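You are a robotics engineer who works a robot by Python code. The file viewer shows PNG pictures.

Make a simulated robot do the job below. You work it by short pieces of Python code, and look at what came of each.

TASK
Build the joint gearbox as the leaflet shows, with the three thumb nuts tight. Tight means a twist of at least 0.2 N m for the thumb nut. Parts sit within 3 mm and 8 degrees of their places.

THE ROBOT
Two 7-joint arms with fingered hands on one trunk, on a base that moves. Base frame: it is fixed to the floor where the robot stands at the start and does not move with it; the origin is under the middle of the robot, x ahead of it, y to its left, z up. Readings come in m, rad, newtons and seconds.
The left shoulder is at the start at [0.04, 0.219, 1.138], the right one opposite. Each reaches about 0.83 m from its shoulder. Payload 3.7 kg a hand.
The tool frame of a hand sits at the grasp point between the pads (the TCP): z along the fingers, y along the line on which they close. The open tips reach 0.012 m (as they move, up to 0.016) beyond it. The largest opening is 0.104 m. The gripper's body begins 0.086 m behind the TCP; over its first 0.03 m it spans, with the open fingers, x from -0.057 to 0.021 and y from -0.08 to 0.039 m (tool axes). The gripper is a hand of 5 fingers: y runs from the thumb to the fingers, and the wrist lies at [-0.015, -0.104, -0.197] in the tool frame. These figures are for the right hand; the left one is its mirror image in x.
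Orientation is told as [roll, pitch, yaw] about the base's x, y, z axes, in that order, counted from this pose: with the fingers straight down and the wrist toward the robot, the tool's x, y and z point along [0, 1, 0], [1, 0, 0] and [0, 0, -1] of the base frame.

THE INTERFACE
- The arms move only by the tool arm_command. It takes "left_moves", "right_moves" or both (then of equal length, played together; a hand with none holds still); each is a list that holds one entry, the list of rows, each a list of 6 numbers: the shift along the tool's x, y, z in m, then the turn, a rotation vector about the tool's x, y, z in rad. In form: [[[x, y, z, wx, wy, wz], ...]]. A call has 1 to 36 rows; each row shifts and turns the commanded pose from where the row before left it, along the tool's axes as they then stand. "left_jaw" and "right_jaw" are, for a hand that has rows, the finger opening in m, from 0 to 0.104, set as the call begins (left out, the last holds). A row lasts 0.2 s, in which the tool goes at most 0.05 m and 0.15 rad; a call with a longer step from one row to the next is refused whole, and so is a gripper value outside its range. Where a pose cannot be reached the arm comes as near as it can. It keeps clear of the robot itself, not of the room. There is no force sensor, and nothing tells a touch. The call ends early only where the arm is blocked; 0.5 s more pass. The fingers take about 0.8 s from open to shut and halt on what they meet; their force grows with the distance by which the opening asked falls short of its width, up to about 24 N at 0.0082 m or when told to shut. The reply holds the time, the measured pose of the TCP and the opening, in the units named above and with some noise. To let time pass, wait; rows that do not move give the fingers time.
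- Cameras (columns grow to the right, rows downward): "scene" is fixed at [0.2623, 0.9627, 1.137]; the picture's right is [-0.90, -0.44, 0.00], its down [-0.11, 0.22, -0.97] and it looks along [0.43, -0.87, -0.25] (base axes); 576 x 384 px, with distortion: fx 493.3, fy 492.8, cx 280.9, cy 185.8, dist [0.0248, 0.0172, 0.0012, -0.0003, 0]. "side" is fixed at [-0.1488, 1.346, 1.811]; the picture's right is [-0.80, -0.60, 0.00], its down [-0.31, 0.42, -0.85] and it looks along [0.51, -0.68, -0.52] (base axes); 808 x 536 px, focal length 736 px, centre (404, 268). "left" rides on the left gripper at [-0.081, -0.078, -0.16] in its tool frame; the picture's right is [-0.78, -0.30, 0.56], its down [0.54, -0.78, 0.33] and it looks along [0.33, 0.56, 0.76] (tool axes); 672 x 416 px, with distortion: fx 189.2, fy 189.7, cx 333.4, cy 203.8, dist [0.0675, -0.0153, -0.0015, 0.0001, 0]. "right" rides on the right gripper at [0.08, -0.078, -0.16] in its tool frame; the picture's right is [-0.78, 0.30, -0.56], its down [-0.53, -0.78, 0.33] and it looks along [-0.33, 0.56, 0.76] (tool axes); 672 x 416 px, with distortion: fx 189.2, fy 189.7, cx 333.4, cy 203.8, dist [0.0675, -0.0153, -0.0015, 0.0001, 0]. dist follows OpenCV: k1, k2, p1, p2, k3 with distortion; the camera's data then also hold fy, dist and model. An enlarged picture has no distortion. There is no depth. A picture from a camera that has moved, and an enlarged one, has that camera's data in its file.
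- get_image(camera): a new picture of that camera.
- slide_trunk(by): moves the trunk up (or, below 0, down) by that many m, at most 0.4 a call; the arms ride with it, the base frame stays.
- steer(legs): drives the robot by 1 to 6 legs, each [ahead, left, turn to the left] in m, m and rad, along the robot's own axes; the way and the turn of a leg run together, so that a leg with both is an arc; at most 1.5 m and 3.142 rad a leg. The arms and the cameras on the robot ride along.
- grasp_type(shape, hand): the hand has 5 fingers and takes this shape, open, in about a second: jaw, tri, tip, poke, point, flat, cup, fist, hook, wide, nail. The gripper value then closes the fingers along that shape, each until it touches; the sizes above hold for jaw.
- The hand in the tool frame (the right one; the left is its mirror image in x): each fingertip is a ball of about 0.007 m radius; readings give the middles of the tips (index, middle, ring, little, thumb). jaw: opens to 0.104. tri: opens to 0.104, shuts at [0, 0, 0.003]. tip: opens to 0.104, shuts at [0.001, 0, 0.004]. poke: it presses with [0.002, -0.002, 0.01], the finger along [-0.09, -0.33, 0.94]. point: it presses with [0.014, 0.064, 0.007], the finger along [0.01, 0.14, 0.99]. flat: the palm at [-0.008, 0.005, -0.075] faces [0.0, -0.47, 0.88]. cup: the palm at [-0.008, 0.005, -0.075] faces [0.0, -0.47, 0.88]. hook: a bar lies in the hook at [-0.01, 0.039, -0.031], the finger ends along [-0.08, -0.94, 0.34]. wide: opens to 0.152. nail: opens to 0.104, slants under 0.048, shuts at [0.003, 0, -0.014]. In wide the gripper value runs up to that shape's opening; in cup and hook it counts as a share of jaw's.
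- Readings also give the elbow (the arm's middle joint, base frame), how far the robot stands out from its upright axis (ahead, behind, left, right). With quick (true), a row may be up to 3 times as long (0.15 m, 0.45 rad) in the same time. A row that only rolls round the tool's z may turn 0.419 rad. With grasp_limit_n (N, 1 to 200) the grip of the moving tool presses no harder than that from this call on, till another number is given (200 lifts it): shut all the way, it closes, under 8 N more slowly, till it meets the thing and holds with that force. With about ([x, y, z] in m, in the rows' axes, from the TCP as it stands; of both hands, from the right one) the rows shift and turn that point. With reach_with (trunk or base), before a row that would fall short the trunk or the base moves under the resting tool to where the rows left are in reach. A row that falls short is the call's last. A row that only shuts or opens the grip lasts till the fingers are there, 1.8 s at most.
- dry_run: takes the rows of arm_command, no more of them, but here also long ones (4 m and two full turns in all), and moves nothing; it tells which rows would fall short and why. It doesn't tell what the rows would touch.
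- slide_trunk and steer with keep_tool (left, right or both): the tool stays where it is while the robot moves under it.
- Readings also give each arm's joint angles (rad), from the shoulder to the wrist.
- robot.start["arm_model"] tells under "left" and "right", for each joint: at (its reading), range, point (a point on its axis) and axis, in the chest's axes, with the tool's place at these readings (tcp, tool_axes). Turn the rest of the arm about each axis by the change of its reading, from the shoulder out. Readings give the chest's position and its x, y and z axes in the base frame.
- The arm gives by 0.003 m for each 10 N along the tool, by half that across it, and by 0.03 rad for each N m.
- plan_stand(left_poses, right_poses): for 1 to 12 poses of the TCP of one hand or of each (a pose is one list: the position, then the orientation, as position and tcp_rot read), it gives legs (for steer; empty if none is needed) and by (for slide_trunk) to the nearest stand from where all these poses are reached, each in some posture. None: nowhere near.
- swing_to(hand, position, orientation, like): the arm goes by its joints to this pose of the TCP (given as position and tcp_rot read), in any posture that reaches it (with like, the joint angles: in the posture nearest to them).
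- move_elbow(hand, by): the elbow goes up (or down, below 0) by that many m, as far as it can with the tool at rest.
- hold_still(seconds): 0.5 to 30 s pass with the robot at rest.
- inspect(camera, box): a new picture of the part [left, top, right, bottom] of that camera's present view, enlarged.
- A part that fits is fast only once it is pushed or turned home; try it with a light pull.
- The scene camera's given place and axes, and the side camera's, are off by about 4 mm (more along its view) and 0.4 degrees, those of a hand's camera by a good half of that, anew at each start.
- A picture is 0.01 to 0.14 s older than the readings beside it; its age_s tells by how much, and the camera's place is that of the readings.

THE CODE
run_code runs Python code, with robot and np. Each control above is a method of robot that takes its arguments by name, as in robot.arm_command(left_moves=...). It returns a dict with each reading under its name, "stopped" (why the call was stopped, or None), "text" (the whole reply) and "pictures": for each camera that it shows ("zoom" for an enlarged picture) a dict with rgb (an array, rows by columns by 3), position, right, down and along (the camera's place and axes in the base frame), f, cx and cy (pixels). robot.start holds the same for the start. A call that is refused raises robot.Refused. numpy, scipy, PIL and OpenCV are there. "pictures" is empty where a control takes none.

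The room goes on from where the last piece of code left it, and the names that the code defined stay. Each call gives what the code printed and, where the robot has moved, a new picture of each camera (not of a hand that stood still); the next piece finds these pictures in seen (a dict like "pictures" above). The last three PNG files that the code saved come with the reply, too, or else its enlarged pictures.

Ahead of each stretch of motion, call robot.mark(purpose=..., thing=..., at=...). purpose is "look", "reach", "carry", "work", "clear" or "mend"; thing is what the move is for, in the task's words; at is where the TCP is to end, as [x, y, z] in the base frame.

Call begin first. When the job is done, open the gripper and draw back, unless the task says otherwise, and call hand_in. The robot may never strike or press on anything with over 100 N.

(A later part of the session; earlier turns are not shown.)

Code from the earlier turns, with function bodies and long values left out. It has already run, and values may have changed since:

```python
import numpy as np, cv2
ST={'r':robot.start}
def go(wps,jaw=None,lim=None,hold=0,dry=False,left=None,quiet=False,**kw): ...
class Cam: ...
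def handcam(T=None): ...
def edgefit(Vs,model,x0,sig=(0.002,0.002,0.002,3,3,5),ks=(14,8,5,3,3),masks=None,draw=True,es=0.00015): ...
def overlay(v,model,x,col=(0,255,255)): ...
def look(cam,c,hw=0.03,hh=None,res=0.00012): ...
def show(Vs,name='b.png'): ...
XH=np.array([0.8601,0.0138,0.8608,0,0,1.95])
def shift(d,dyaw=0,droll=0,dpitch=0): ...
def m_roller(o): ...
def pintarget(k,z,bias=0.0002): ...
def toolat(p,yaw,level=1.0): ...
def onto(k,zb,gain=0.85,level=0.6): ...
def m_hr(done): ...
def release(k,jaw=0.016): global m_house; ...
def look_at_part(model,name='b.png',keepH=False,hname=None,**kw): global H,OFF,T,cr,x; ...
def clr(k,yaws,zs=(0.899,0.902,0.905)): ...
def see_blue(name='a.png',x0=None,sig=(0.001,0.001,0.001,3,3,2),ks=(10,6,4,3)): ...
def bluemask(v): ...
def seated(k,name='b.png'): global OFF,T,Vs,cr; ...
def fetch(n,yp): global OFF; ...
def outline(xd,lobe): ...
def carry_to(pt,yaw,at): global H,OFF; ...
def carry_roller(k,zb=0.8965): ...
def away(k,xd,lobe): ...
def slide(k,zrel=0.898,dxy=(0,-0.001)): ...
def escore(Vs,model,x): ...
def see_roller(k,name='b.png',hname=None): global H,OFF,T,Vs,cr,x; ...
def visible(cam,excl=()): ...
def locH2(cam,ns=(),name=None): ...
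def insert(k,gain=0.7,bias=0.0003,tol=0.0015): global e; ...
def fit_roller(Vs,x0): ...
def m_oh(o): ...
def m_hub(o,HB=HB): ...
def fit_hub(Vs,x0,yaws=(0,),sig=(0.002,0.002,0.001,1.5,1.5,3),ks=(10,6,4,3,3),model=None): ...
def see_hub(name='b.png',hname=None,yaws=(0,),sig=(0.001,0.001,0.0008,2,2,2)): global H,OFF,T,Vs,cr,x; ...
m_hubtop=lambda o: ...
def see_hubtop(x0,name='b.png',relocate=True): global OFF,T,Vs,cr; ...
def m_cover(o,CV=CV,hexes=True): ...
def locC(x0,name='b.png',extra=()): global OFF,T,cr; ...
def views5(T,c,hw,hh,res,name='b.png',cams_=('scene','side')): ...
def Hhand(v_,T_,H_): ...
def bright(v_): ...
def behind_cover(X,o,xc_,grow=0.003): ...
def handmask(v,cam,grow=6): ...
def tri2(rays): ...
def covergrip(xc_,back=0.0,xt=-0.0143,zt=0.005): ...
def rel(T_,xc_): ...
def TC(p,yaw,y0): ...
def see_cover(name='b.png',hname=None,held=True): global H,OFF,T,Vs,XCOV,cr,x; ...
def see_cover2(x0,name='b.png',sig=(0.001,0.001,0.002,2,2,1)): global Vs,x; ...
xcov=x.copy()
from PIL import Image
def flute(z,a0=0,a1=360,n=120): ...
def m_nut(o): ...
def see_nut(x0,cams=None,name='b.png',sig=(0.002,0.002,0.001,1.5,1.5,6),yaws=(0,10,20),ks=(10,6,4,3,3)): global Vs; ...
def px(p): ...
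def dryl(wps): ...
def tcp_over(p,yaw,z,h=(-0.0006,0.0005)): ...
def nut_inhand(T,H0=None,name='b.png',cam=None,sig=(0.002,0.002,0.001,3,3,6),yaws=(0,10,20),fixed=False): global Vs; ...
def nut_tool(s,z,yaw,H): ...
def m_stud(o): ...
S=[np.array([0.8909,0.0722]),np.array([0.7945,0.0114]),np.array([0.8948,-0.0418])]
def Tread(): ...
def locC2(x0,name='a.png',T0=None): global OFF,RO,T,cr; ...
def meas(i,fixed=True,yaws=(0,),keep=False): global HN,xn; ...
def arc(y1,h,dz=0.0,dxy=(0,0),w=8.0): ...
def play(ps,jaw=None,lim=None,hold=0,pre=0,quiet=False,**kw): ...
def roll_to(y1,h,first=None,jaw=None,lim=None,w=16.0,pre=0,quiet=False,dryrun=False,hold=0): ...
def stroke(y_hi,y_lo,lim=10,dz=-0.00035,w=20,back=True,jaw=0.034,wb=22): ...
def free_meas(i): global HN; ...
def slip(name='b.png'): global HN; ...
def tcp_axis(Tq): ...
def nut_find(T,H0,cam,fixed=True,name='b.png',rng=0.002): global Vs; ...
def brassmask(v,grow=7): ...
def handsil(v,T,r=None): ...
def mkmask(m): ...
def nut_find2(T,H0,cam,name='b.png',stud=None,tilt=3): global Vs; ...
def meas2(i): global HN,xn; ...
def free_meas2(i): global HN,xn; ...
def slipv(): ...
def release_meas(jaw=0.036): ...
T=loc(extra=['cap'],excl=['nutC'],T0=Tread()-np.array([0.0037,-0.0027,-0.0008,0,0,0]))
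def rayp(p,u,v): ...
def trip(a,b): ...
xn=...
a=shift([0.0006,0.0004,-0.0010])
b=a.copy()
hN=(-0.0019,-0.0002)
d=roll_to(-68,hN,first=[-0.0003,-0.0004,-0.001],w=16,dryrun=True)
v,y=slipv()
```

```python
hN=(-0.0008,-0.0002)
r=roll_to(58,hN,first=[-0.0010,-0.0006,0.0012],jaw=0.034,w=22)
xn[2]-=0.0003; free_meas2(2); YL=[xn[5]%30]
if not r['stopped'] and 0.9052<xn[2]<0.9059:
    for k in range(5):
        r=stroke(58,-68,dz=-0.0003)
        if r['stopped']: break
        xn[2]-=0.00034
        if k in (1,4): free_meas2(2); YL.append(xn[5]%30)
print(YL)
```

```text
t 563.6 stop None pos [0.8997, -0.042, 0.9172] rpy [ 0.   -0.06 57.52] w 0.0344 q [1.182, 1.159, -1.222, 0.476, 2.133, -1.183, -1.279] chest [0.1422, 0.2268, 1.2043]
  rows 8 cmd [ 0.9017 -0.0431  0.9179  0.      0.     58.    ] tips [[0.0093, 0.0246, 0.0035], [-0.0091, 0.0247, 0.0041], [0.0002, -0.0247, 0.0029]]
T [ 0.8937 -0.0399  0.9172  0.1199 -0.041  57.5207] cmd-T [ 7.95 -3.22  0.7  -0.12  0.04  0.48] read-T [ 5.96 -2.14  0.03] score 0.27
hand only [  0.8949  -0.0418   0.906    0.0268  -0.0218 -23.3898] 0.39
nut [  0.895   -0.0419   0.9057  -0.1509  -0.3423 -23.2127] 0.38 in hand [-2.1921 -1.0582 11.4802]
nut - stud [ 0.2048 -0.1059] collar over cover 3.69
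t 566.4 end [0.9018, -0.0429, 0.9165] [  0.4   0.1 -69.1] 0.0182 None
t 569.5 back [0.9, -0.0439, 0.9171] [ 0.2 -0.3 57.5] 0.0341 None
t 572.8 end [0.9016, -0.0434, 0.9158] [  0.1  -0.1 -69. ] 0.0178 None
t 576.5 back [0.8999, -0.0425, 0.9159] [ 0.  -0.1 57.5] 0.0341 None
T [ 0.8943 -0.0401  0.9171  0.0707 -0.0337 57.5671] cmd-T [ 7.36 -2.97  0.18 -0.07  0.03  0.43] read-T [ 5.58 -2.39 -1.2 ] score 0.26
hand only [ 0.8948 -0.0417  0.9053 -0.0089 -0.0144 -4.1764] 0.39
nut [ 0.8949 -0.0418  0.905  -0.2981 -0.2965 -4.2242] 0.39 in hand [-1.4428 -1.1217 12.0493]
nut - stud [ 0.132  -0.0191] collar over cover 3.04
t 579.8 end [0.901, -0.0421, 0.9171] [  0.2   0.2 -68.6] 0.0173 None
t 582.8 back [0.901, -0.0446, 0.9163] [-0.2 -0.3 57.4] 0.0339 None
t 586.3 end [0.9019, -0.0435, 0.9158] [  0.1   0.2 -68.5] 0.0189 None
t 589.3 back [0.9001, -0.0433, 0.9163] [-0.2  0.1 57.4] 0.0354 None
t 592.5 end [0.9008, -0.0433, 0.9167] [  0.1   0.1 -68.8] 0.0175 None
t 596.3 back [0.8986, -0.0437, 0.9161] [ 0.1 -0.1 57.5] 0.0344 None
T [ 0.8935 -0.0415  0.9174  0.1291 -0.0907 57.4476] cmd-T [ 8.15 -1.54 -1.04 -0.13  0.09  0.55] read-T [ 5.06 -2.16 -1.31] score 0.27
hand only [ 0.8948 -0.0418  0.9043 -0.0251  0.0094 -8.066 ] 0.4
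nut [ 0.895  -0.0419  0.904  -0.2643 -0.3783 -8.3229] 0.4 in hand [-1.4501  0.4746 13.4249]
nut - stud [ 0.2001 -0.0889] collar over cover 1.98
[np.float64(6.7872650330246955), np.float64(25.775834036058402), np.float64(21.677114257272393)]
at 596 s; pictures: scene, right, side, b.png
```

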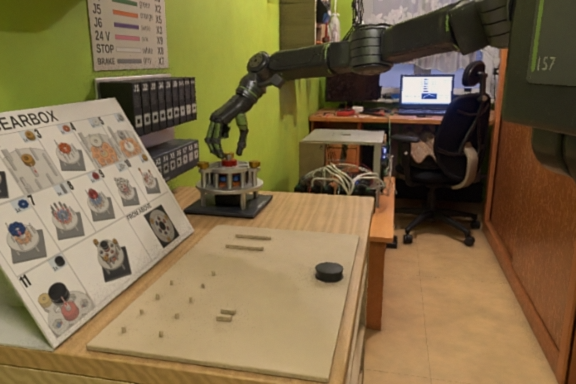

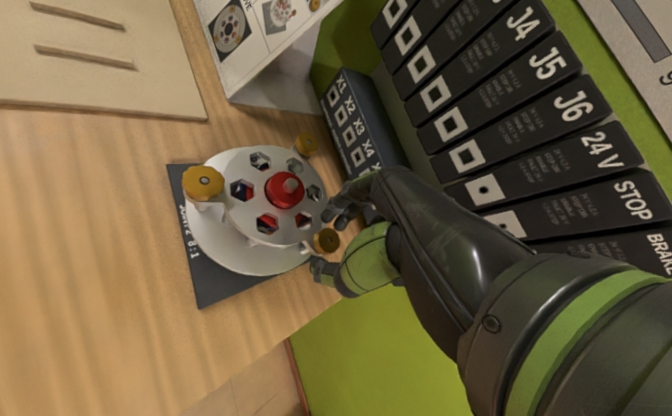

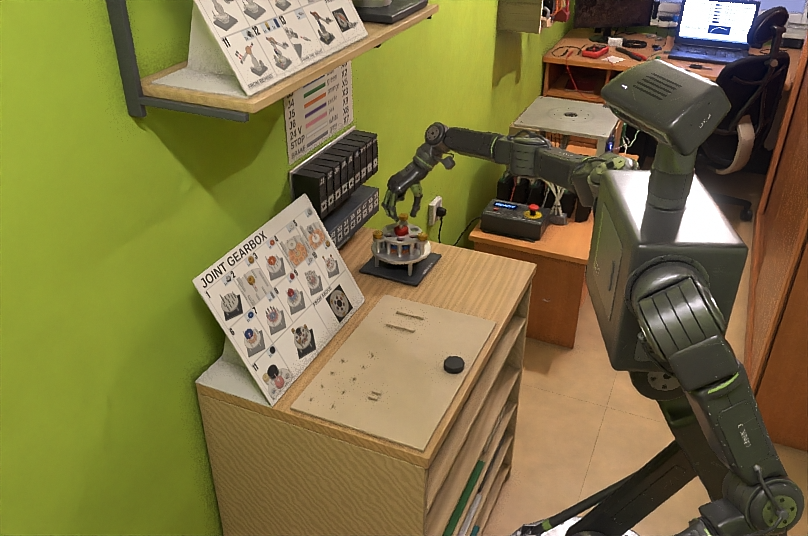

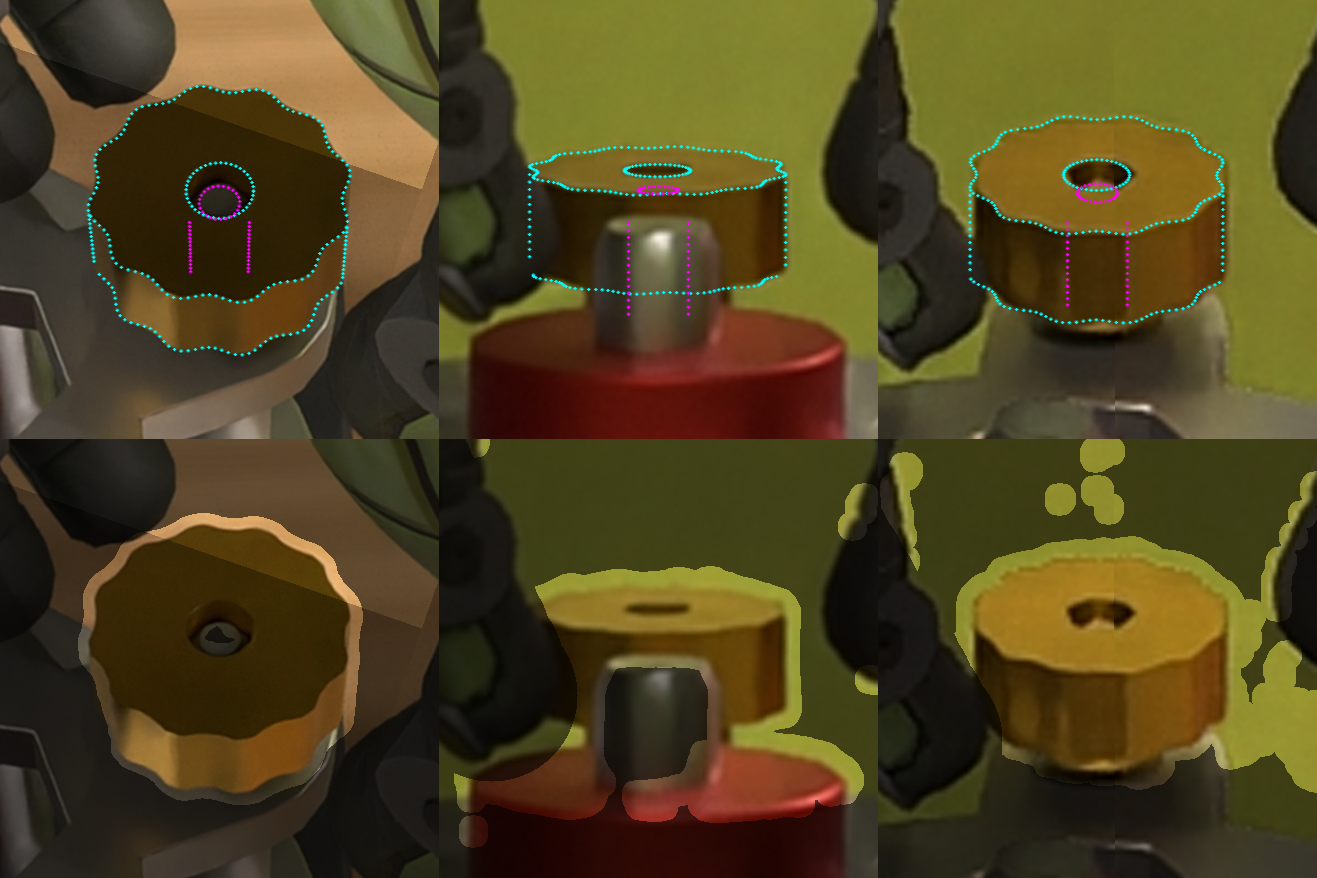

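```python
for k in range(6):
    r=stroke(58,-68,dz=-0.00036,lim=10 if k<5 else 16,w=20 if k<5 else 16)
    if r['stopped']: break
    xn[2]=max(0.902,xn[2]-0.00034)
    if k in (1,3,4,5): free_meas2(2); YL.append(xn[5]%30)
print(np.round(YL,1))
```

```text
t 599.5 end [0.9009, -0.0423, 0.9159] [  0.2   0.2 -69. ] 0.0165 None
t 602.5 back [0.9008, -0.0429, 0.9157] [ 0.2 -0.2 57.5] 0.0341 None
t 605.8 end [0.9027, -0.0439, 0.9151] [  0.4   0.2 -68.5] 0.0164 None
t 609.0 back [0.9006, -0.0432, 0.9144] [ 0.1 -0.1 57.5] 0.0362 None
T [ 0.8943 -0.041   0.915   0.1262 -0.0479 57.5947] cmd-T [ 7.38 -2.11  0.65 -0.13  0.05  0.41] read-T [ 6.29 -2.23 -0.61] score 0.27
hand only [  0.8948  -0.0419   0.9036  -0.0554  -0.0637 -11.131 ] 0.41
nut [  0.895   -0.042    0.9033  -0.382   -0.316  -11.4343] 0.4 in hand [-1.115  -0.5046 11.6987]
nut - stud [ 0.1602 -0.1744] collar over cover 1.31
t 612.0 end [0.902, -0.0425, 0.914] [  0.1   0.  -68.8] 0.0182 None
t 615.3 back [0.9, -0.0426, 0.9148] [-0.1 -0.2 57.5] 0.0332 None
t 618.1 end [0.9014, -0.0443, 0.9132] [  0.2   0.  -68.8] 0.0171 None
t 621.2 back [0.8991, -0.0426, 0.9135] [ 0.1 -0.2 57.6] 0.0328 None
T [ 0.8936 -0.0409  0.9153  0.072  -0.1029 57.6399] cmd-T [ 8.07 -2.21 -0.35 -0.07  0.1   0.36] read-T [ 5.48 -1.73 -1.79] score 0.27
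hand only [ 0.8949 -0.0419  0.9029 -0.073  -0.0831 12.7576] 0.4
nut [ 0.895  -0.042   0.9026 -0.4807 -0.1013 13.3321] 0.4 in hand [-1.7643 -0.2541 12.6381]
nut - stud [ 0.1732 -0.204 ] collar over cover 0.65
t 624.5 end [0.9026, -0.0431, 0.9135] [  0.1  -0.2 -68.7] 0.0175 None
t 627.6 back [0.9007, -0.0436, 0.9134] [-0.1 -0.3 57.4] 0.0343 None
T [ 0.8943 -0.0401  0.9142  0.0505 -0.1835 57.4178] cmd-T [ 7.4  -2.98  0.37 -0.05  0.18  0.58] read-T [ 6.42 -3.49 -0.8 ] score 0.27
hand only [ 0.8948 -0.0419  0.9027 -0.0303  0.0134 13.7941] 0.4
nut [ 0.895  -0.0419  0.9023 -0.3746 -0.0362 13.8556] 0.39 in hand [-1.5674 -1.2225 11.8777]
nut - stud [ 0.1584 -0.1416] collar over cover 0.32
t 630.7 end [0.9023, -0.0432, 0.913] [  0.5  -0.1 -69. ] 0.0171 None
t 633.7 back [0.9, -0.044, 0.913] [-0.1 -0.2 57.4] 0.0354 None
T [ 0.8937 -0.0408  0.9139  0.1051 -0.1288 57.4618] cmd-T [ 8.   -2.28  0.32 -0.11  0.13  0.54] read-T [ 6.31 -3.2  -0.89] score 0.27
hand only [ 0.8948 -0.0419  0.9024 -0.0535 -0.0483 10.7588] 0.41
nut [ 0.895  -0.0419  0.9021 -0.3573 -0.1592 10.5791] 0.39 in hand [-1.7325 -0.2992 11.8333]
nut - stud [ 0.1834 -0.1477] collar over cover 0.05
[ 6.8 25.8 21.7 18.6 13.3 13.9 10.6]
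at 634 s; pictures: scene, right, side, b.png
```

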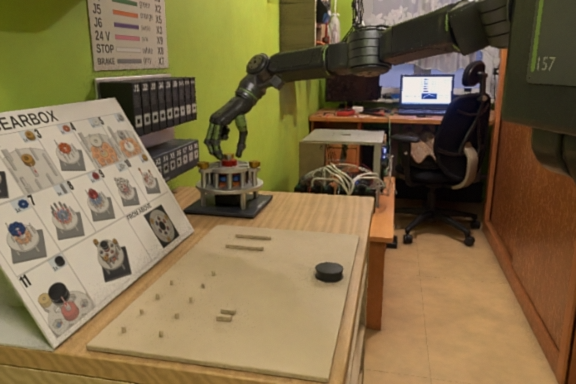

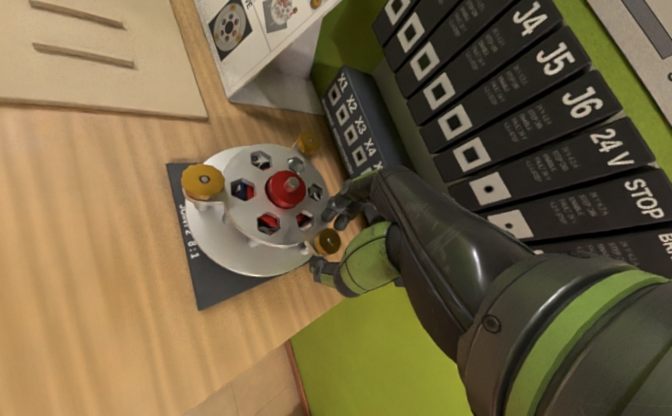

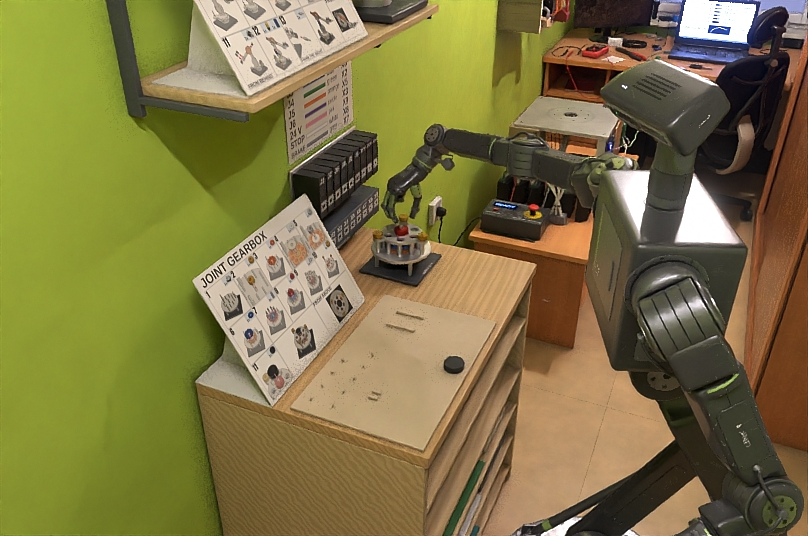

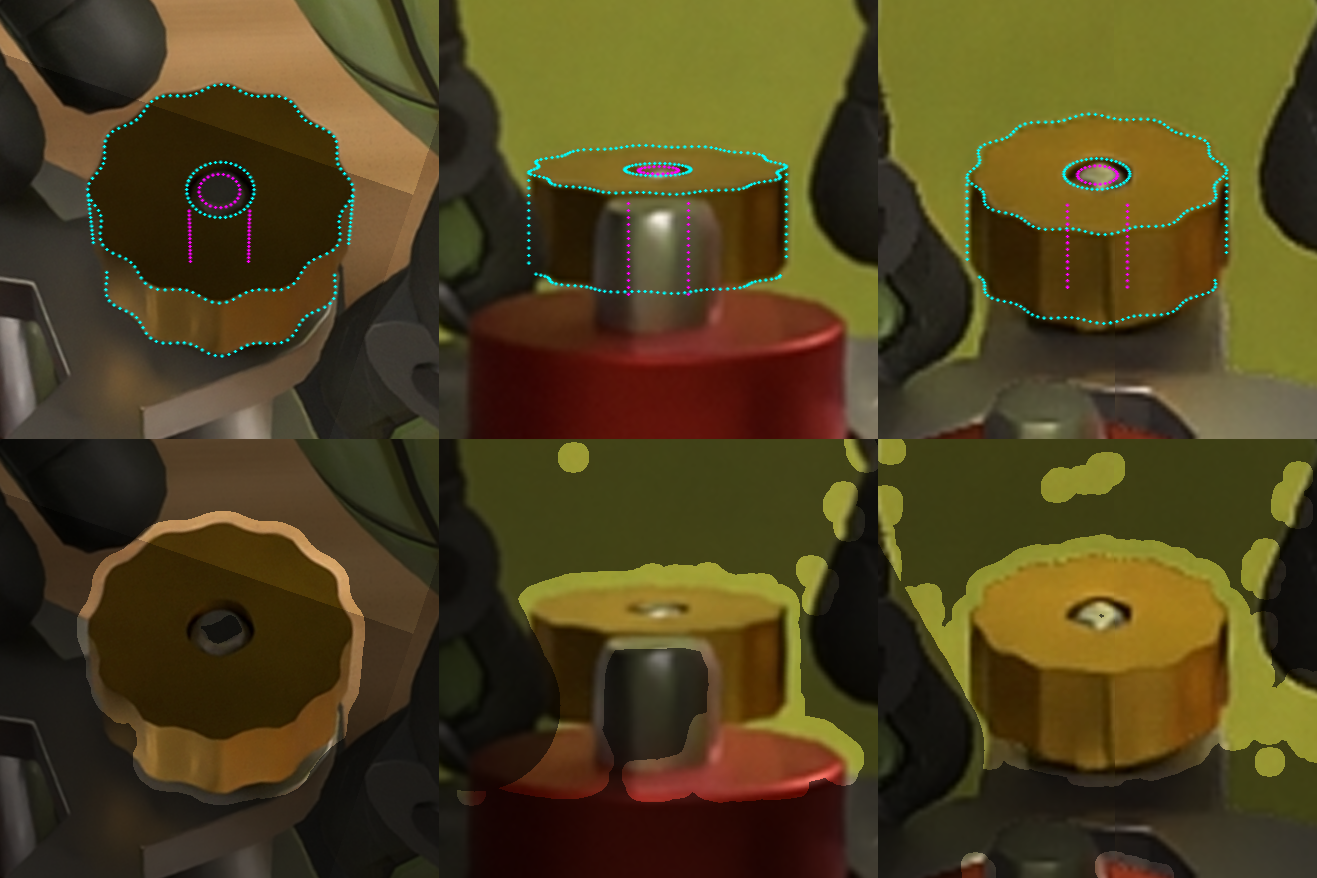

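```python
vs=[]; v,y0=slipv()
go([shift([0.0,-0.0001,0.0006])],v=0.004,hold=1,jaw=0.0,lim=200,quiet=True)
for yy in (-25,-47,-68):
    roll_to(yy,hN,w=11,quiet=True); v,y=slipv(); vs.append(v); print(ST['r']['right_position'],np.degrees(ST['r']['right_tcp_rot']))
    d=(y-y0+5)%30-5; y0=y
    if yy<-30 and d>19 and np.degrees(ST['r']['right_tcp_rot'][2])-yy>0: break
show(vs,'a.png')
```

```text
cmd yaw 58.0 lag -0.59 nut in hand yaw 13.4 nut yaw mod30 11.4 pos [-1.6 -0.3 11.4] sc 0.41 w 0.0354 [[0.0082, 0.0243, 0.0041], [-0.0075, 0.0245, 0.0044], [0.0003, -0.0242, 0.0033]]
   cmd yaw -25.0 lag -0.44 nut in hand yaw 2.9 nut yaw mod30 7.9 pos [-1.7 -0.4 11.6] sc 0.28 w 0.0148 [[0.0097, 0.0138, 0.0024], [-0.0084, 0.0158, 0.0032], [-0.0056, -0.0159, 0.0023]]
[0.9025, -0.0417, 0.914] [  0.5157  -0.2292 -25.4393]
   cmd yaw -47.0 lag -0.21 nut in hand yaw 5.7 nut yaw mod30 18.7 pos [ 0.  -0.6 11.7] sc 0.29 w 0.0152 [[0.009, 0.0142, 0.0035], [-0.0081, 0.0151, 0.0029], [-0.0028, -0.0174, 0.0023]]
[0.9004, -0.0431, 0.9147] [  0.0573  -0.1719 -47.2117]
   cmd yaw -68.0 lag -0.07 nut in hand yaw 7.8 nut yaw mod30 29.8 pos [ 0.3 -0.6 11.7] sc 0.29 w 0.0153 [[0.009, 0.0142, 0.0035], [-0.0081, 0.0151, 0.0029], [-0.0028, -0.0174, 0.0023]]
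[0.9002, -0.0431, 0.9146] [  0.2865   0.     -68.0674]
at 639 s; pictures: scene, right, side, a.png
```

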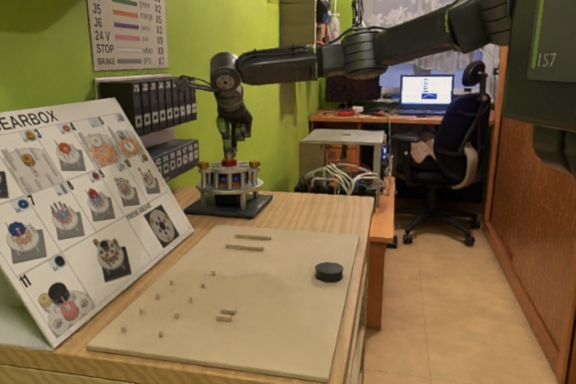

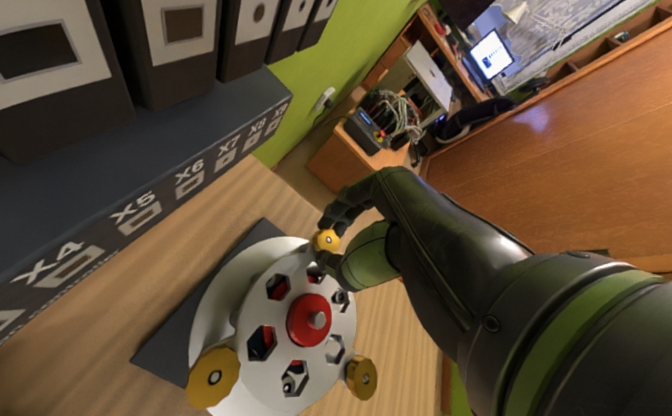

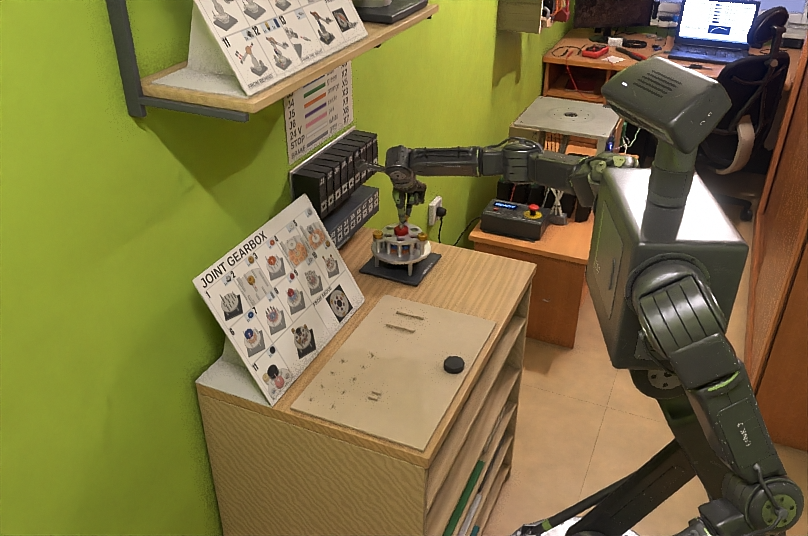

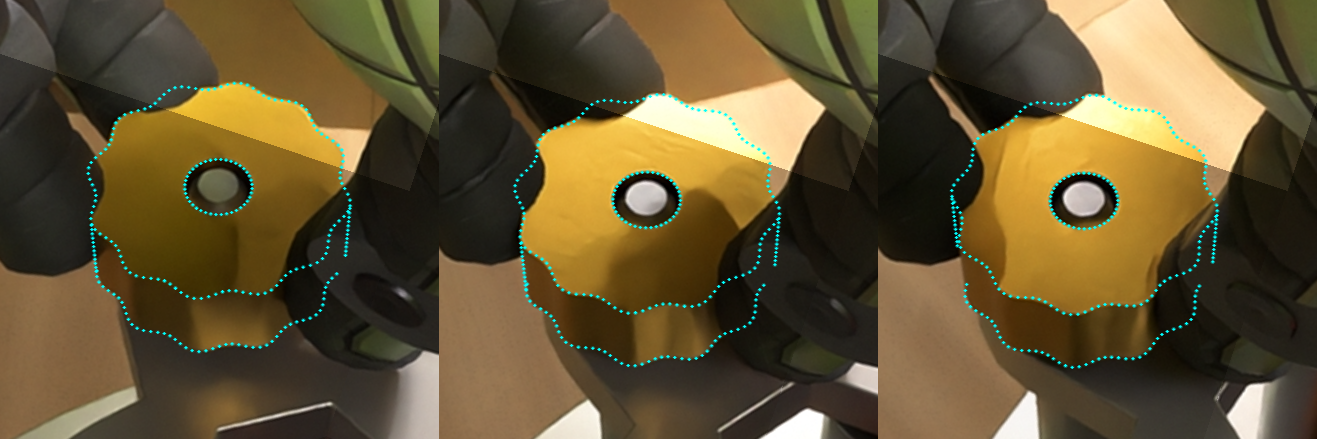

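```python
release_meas(0.036)
v,y=slipv()
xn[2]=0.902; free_meas2(2)
```

```text
T [  0.8948  -0.0422   0.9139   0.1496  -0.0681 -67.8993] cmd-T [ 8.28 -1.42  0.89 -0.15  0.07 -0.1 ] read-T [ 5.4  -0.86  0.68] score 0.27
T [  0.8955  -0.0418   0.9134   0.1008  -0.0641 -68.5781] cmd-T [ 7.57 -1.83  1.43 -0.1   0.06  0.58] read-T [4.89 0.93 0.31] score 0.26
spring back: reading [ 0.    0.06 -0.46] camera [ 0.71  0.41 -0.53 -0.05  0.   -0.68]
   cmd yaw -68.0 lag -0.53 nut in hand yaw 9.5 nut yaw mod30 1.5 pos [-0.7 -0.3 11.4] sc 0.41 w 0.0388 [[0.0084, 0.0255, 0.0033], [-0.0086, 0.0256, 0.0034], [-0.0002, -0.0253, 0.0027]]
T [  0.8955  -0.0418   0.9134   0.1105  -0.0785 -68.5462] cmd-T [ 7.56 -1.85  1.45 -0.11  0.08  0.55] read-T [4.88 0.91 0.33] score 0.26
hand only [ 0.8948 -0.0416  0.9022 -0.1571  0.232  30.667 ] 0.41
nut [ 0.8947 -0.0419  0.902  -0.168   0.6099 30.9518] 0.41 in hand [-0.8331 -0.2841 11.3995]
nut - stud [-0.1357 -0.0554] collar over cover -0.04
at 641 s; pictures: scene, right, side, b.png
```

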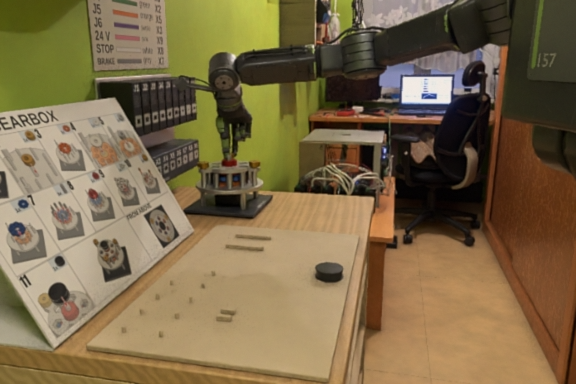

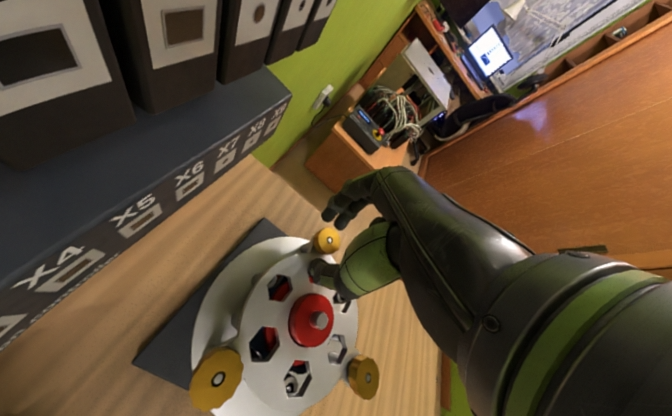

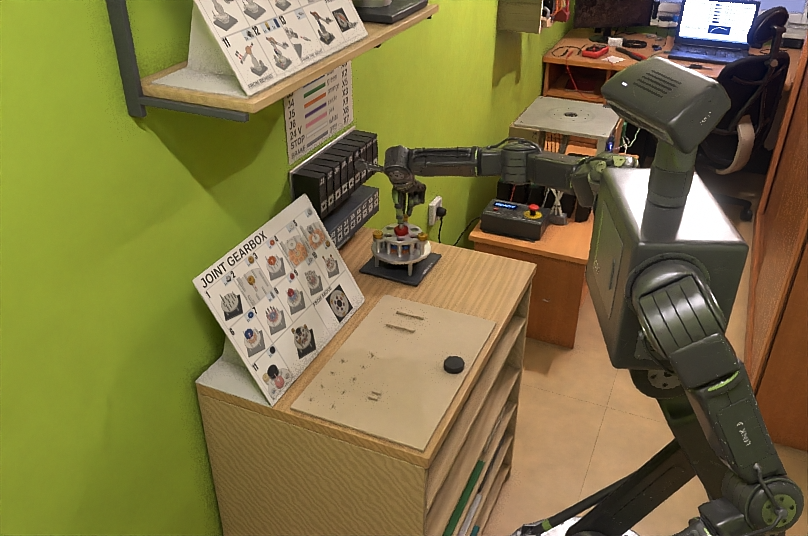

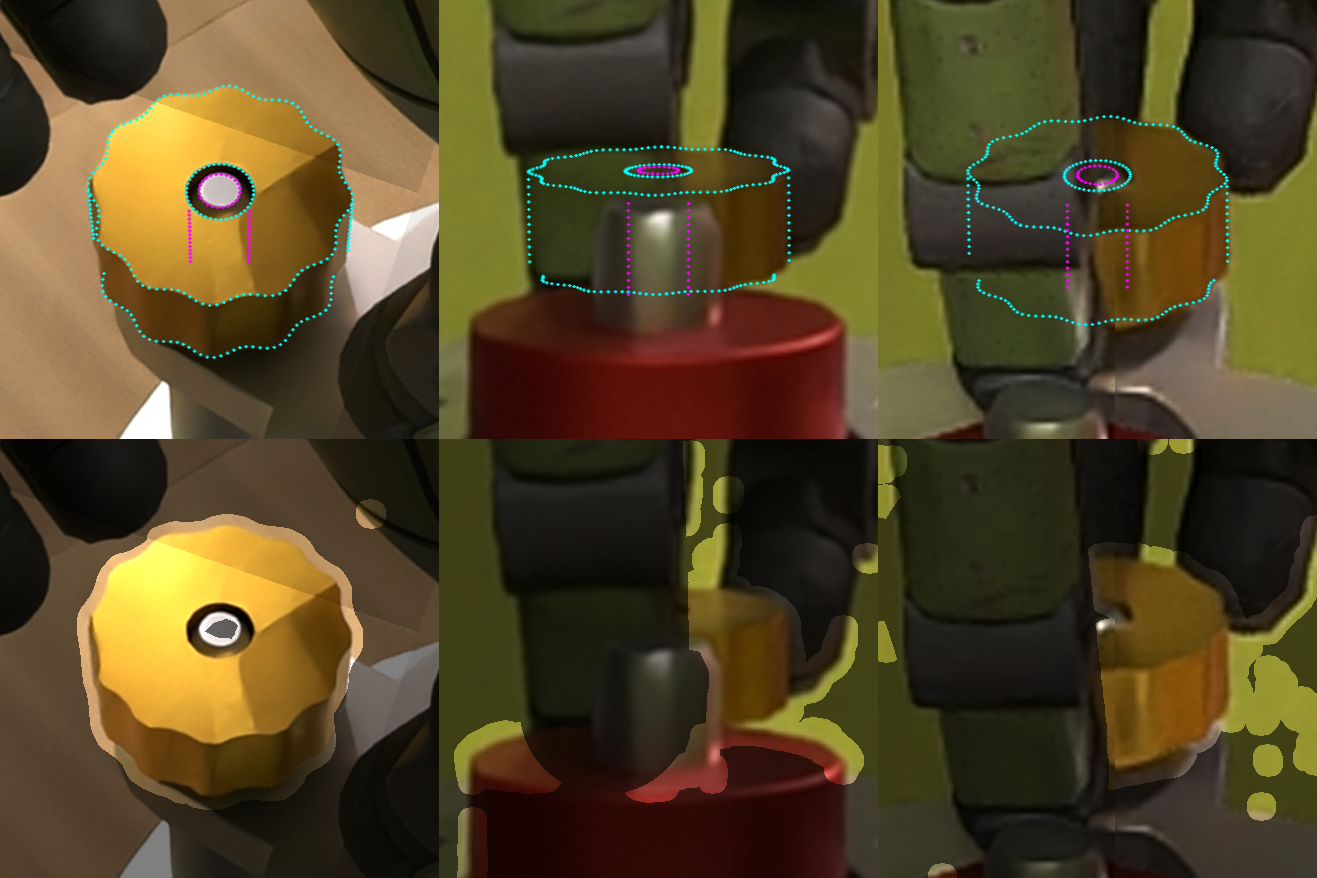

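```python
hN=(0.0,-0.0003)
roll_to(-15,hN,first=[-0.0003,-0.0002,0.0],jaw=0.034,w=22,quiet=True)
vs=[]; v,y0=slipv()
first=True
for yy in (-42,-55,-68):
    roll_to(yy,hN,w=9,quiet=True,**(dict(pre=1,jaw=0.0,lim=200) if first else {})); first=False
    v,y=slipv(); vs.append(v); print(ST['r']['right_position'],np.degrees(ST['r']['right_tcp_rot']))
    d=(y-y0+5)%30-5; y0=y
    if yy<-45 and d>11: break
show(vs,'a.png')
```

```text
cmd yaw -15.0 lag -0.36 nut in hand yaw 16.7 nut yaw mod30 1.7 pos [ 0.5 -0.8 11.5] sc 0.4 w 0.0336 [[0.0087, 0.0238, 0.0048], [-0.0093, 0.0236, 0.0044], [-0.0001, -0.0238, 0.0036]]
   cmd yaw -42.0 lag -0.46 nut in hand yaw 13.8 nut yaw mod30 1.8 pos [-1.4 -0.6 11.4] sc 0.28 w 0.0128 [[0.0089, 0.0118, 0.0039], [-0.0084, 0.0155, 0.0046], [-0.0042, -0.0165, 0.0013]]
[0.9025, -0.0421, 0.9133] [  0.4011   0.0573 -42.4562]
   cmd yaw -55.0 lag -0.18 nut in hand yaw 26.0 nut yaw mod30 1.0 pos [-1.1 -0.2 11.6] sc 0.25 w 0.0113 [[0.0123, 0.0094, 0.0043], [-0.0089, 0.0149, 0.0039], [-0.0041, -0.0162, 0.002]]
[0.9022, -0.0421, 0.9134] [  0.1719  -0.1146 -55.1758]
at 645 s; pictures: scene, right, side, a.png
```

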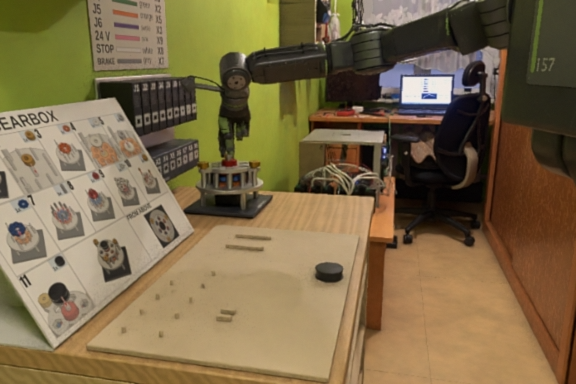

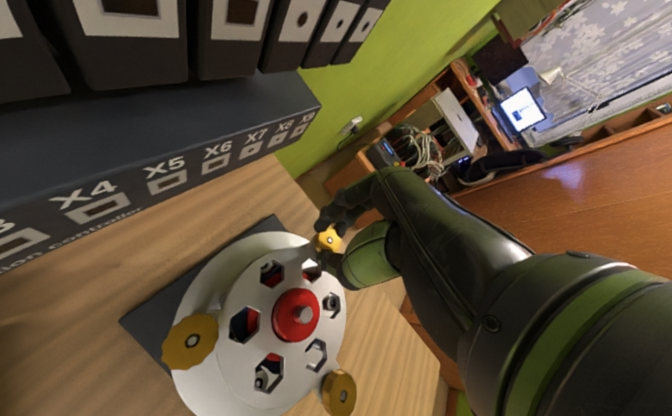

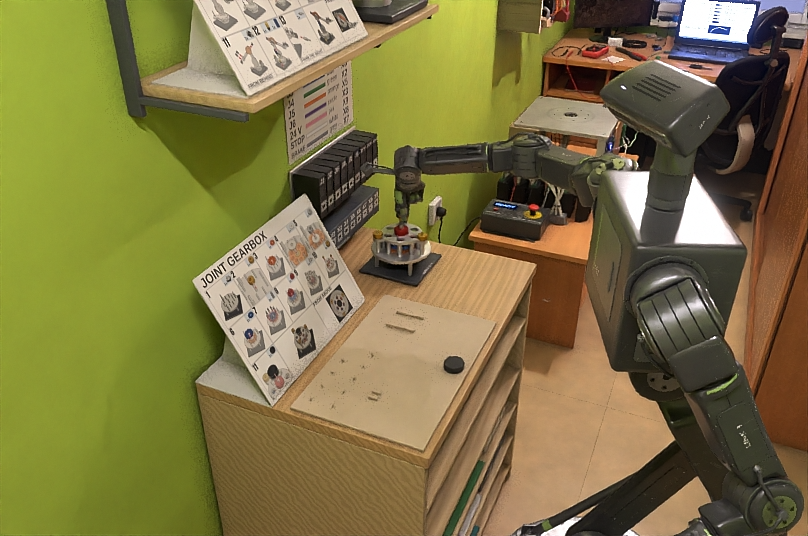

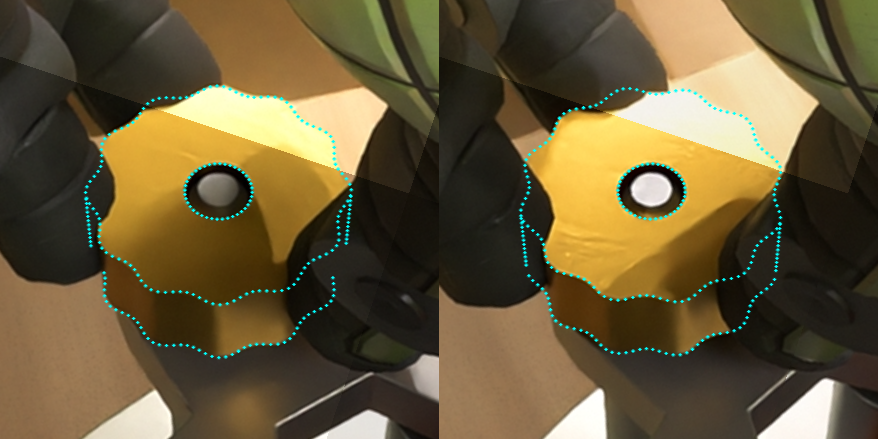

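```python
vs=[]
roll_to(-68,hN,w=9,quiet=True); v,y=slipv(); vs.append(v); print(ST['r']['right_position'],np.degrees(ST['r']['right_tcp_rot']))
release_meas(0.036)
v,y=slipv(); vs.append(v)
show(vs,'a.png')
```

```text
cmd yaw -68.0 lag -0.24 nut in hand yaw 20.0 nut yaw mod30 12.0 pos [-1.1 -1.8 11.4] sc 0.04 w 0.0128 [[0.0058, 0.01, 0.0027], [-0.0106, 0.0148, 0.0044], [0.0097, -0.0077, 0.0006]]
[0.907, -0.0421, 0.9131] [  0.573   -0.1146 -68.2393]
T [  0.8987  -0.0405   0.9091   0.3392  -0.0654 -68.2743] cmd-T [ 4.11 -3.38  5.75 -0.34  0.07  0.27] read-T [ 8.34 -1.62  4.03] score 0.06
T [  0.8966  -0.0407   0.9142  -0.0829   0.1472 -67.7389] cmd-T [ 6.14 -3.16  0.64  0.08 -0.15 -0.26] read-T [ 3.56 -3.7   0.22] score 0.27
spring back: reading [-0.63  0.23 -0.74] camera [-2.02 -0.21  5.11 -0.42  0.21  0.54]
   cmd yaw -68.0 lag -0.98 nut in hand yaw 26.3 nut yaw mod30 18.3 pos [-2.  -0.2 11.6] sc 0.41 w 0.0536 [[0.0094, 0.0255, 0.0041], [-0.0089, 0.0254, 0.0042], [-0.0057, -0.0384, 0.0022]]
at 649 s; pictures: scene, right, side, a.png
```

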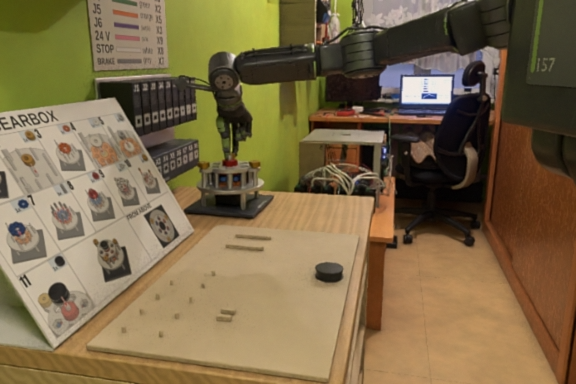

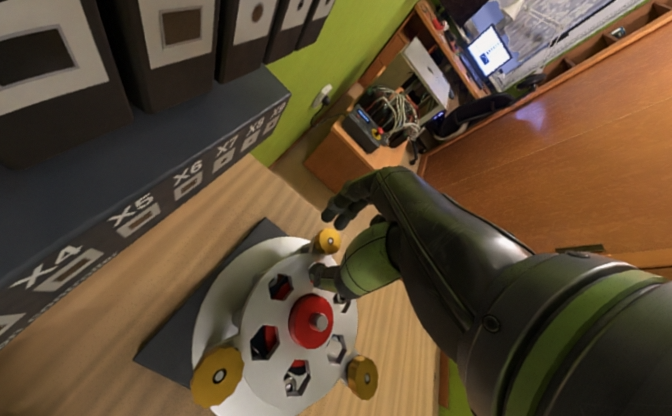

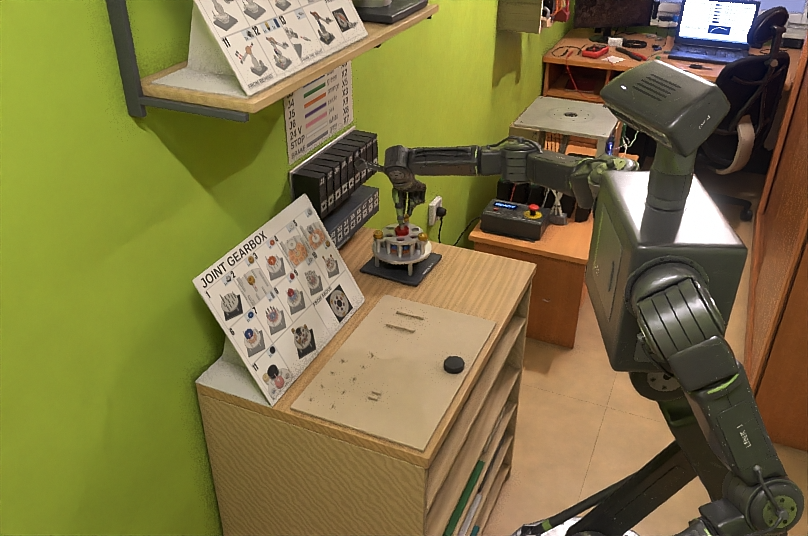

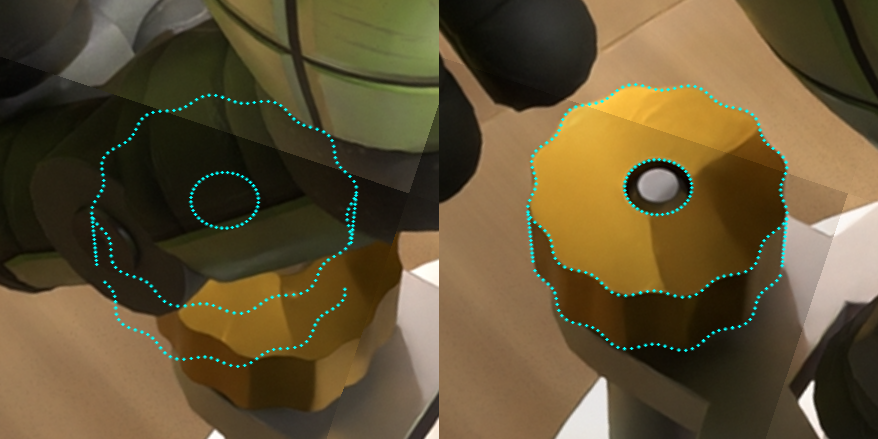

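```python
cs,cd=Cam('scene'),Cam('side')
Vs=[look(c,XH[:3]+[0,0,0.015],0.11,0.09,res=0.00025) for c in (cs,cd)]
for w in Vs: overlay(w,m_cover,xcov)
show(Vs,'a.png')
cr=handcam(T); v=look(cr,np.array([0.88,-0.02,0.905]),0.06,0.06,res=0.00013); show([v],'b.png')
print(ST['r']['text'])
```

```text
t: 648.8
left_position: [0.1276, 0.6585, 0.6012]
left_tcp_rot: [0.002, 0.0, 0.59]
left_gripper_width: 0.1038
left_shape: jaw
left_fingertips: [[-0.0063, 0.0577, 0.0031], [0.0111, 0.0594, 0.0036], [0.0277, 0.0602, -0.0001], [0.0427, 0.0572, -0.0184], [0.0005, -0.058, 0.0018]]
left_joint angles: [-0.586, 0.208, 0.311, 1.632, 0.757, -0.548, -0.597]
left_elbow: [-0.1215, 0.4042, 0.9393]
right_position: [0.9002, -0.0444, 0.9144]
right_tcp_rot: [-0.001, 0.002, -1.204]
right_gripper_width: 0.0536
right_shape: tri
right_fingertips: [[0.0094, 0.0255, 0.0041], [-0.0089, 0.0254, 0.0042], [-0.0252, -0.0066, -0.0551], [-0.0374, -0.0076, -0.0619], [-0.0057, -0.0384, 0.0022]]
right_joint angles: [1.159, 1.07, -1.194, 0.958, 0.766, -1.545, 1.705]
right_elbow: [0.5781, -0.0641, 1.1459]
right joints allow a turn about the tool's z of: [0.349, -2.094]
trunk travel left (down, up): [-0.447, 0.024]
robot x, y, heading: [0.1406, 0.2282, 0.603]
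stands out: [0.526, 0.312, 0.431, 0.714]
chest position: [0.1414, 0.2278, 1.2081]
chest axes: [[0.8259, 0.5638, -0.0007], [-0.5638, 0.8259, 0.0016], [0.0015, -0.0009, 1.0]]
at 649 s; pictures: a.png, b.png
```

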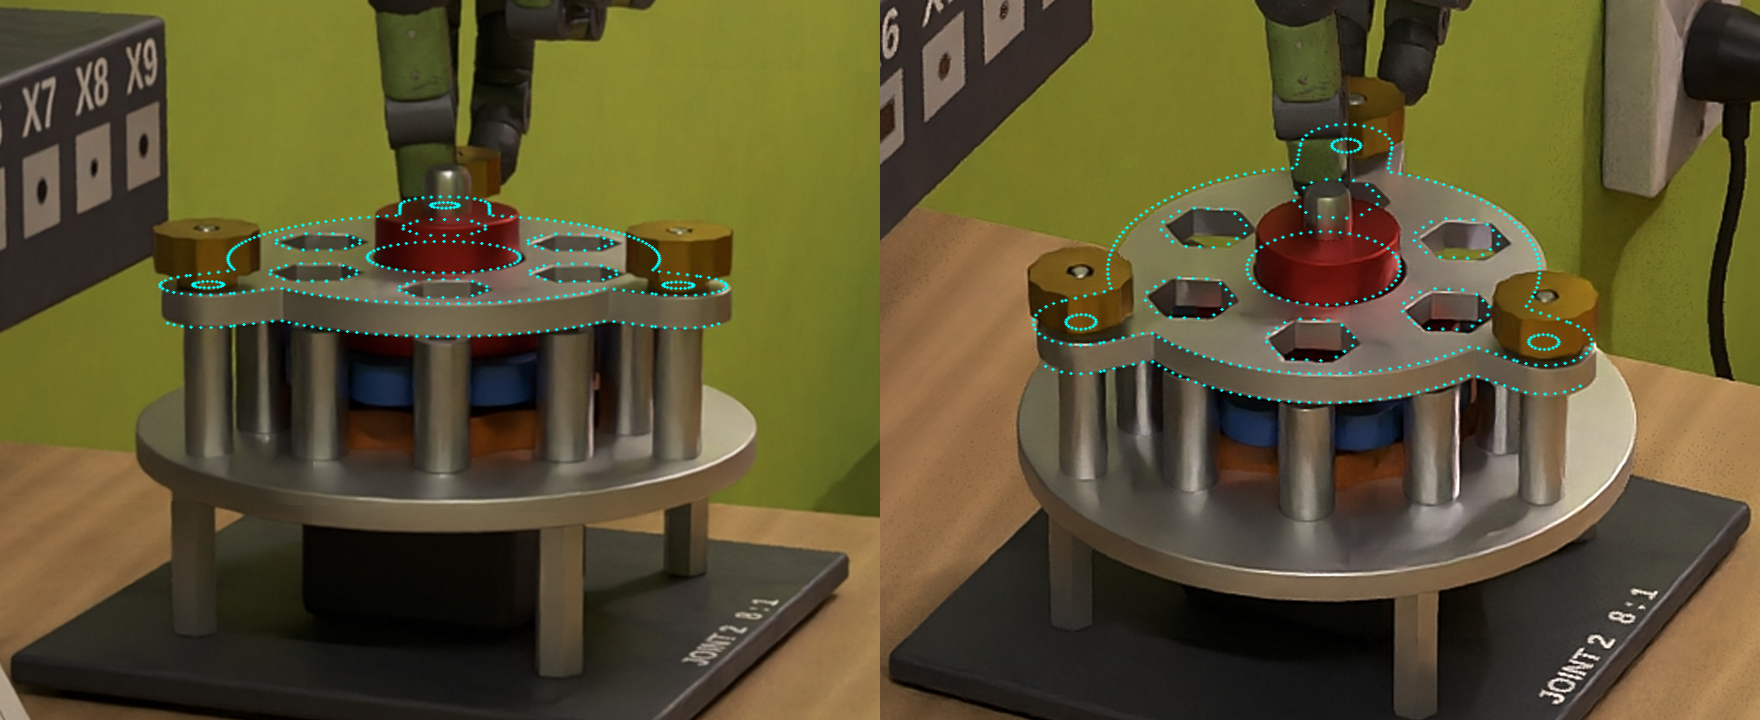

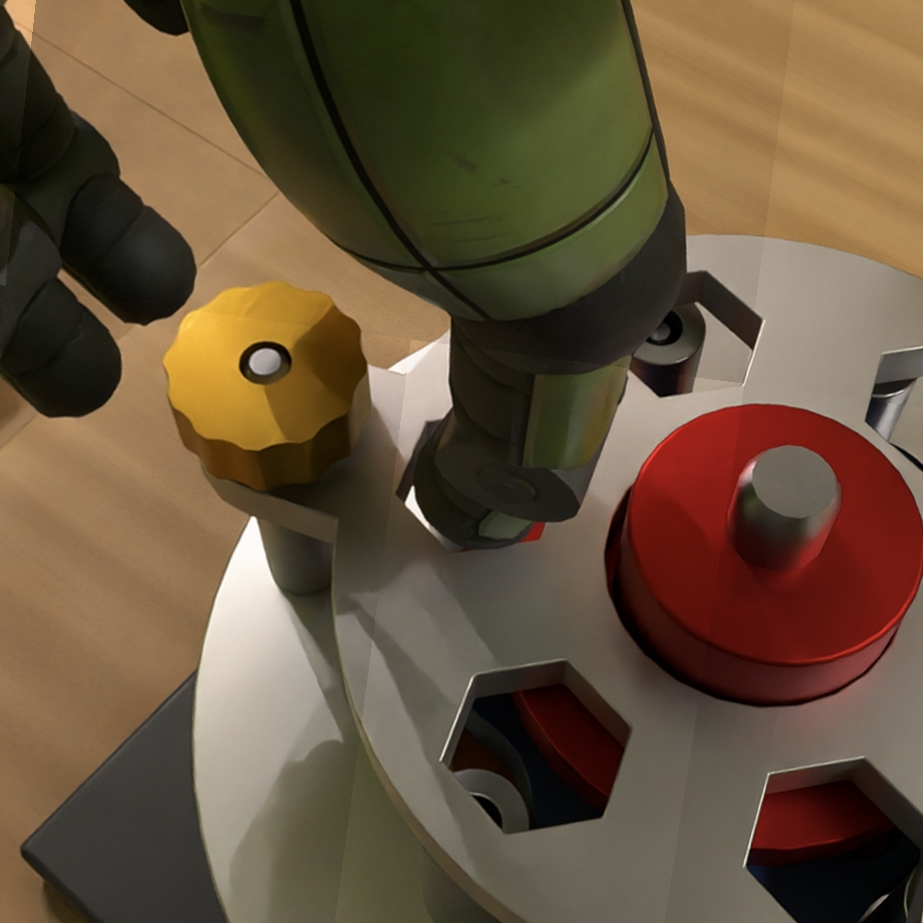

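```python
r=robot.get_image(camera='right'); print({k:r[k] for k in r if k.startswith('right_')})
xc_old=np.array(xcov).copy()
def nuts_fixed(S0,name='a.png'):
    out=[]; ims=[]; cs,cd=Cam('scene'),Cam('side')
    for s in S0:
        x0=np.r_[s,0.902,0,0,0]; Vs=[look(c,x0[:3]+[0,0,0.009],0.02,res=0.0001) for c in (cs,cd)]; mk=[mkmask(brassmask(w,12)) for w in Vs]; best=[]
        for dw in (0,10,20):
            xx=edgefit(Vs,m_nut,x0+[0,0,0,0,0,dw],sig=(0.002,0.002,0.0003,0.5,0.5,6),ks=(20,12,6,3),masks=mk,draw=False); best.append((escore(Vs,m_nut,xx),xx))
        sc,xx=max(best,key=lambda t:t[0]); print(xx,round(sc,2),(xx[:2]-s)*1000)
        for w in Vs: overlay(w,m_nut,xx)
        out.append(xx); ims.append(np.vstack([w['rgb'] for w in Vs]))
    Image.fromarray(np.hstack(ims)).save(name); return out
S_old=[np.array([0.8908,0.0720]),np.array([0.7941,0.0116]),np.array([0.8950,-0.0419])]
NF=nuts_fixed(S_old[:2])
```

```text
{}
[ 0.8904  0.0709  0.9019 -0.3072 -0.083  24.8309] 0.67 [-0.3866 -1.0871]
[ 0.7926  0.0124  0.9019 -0.1722 -0.2353 11.7474] 0.61 [-1.5092  0.8401]
at 649 s; pictures: a.png
```

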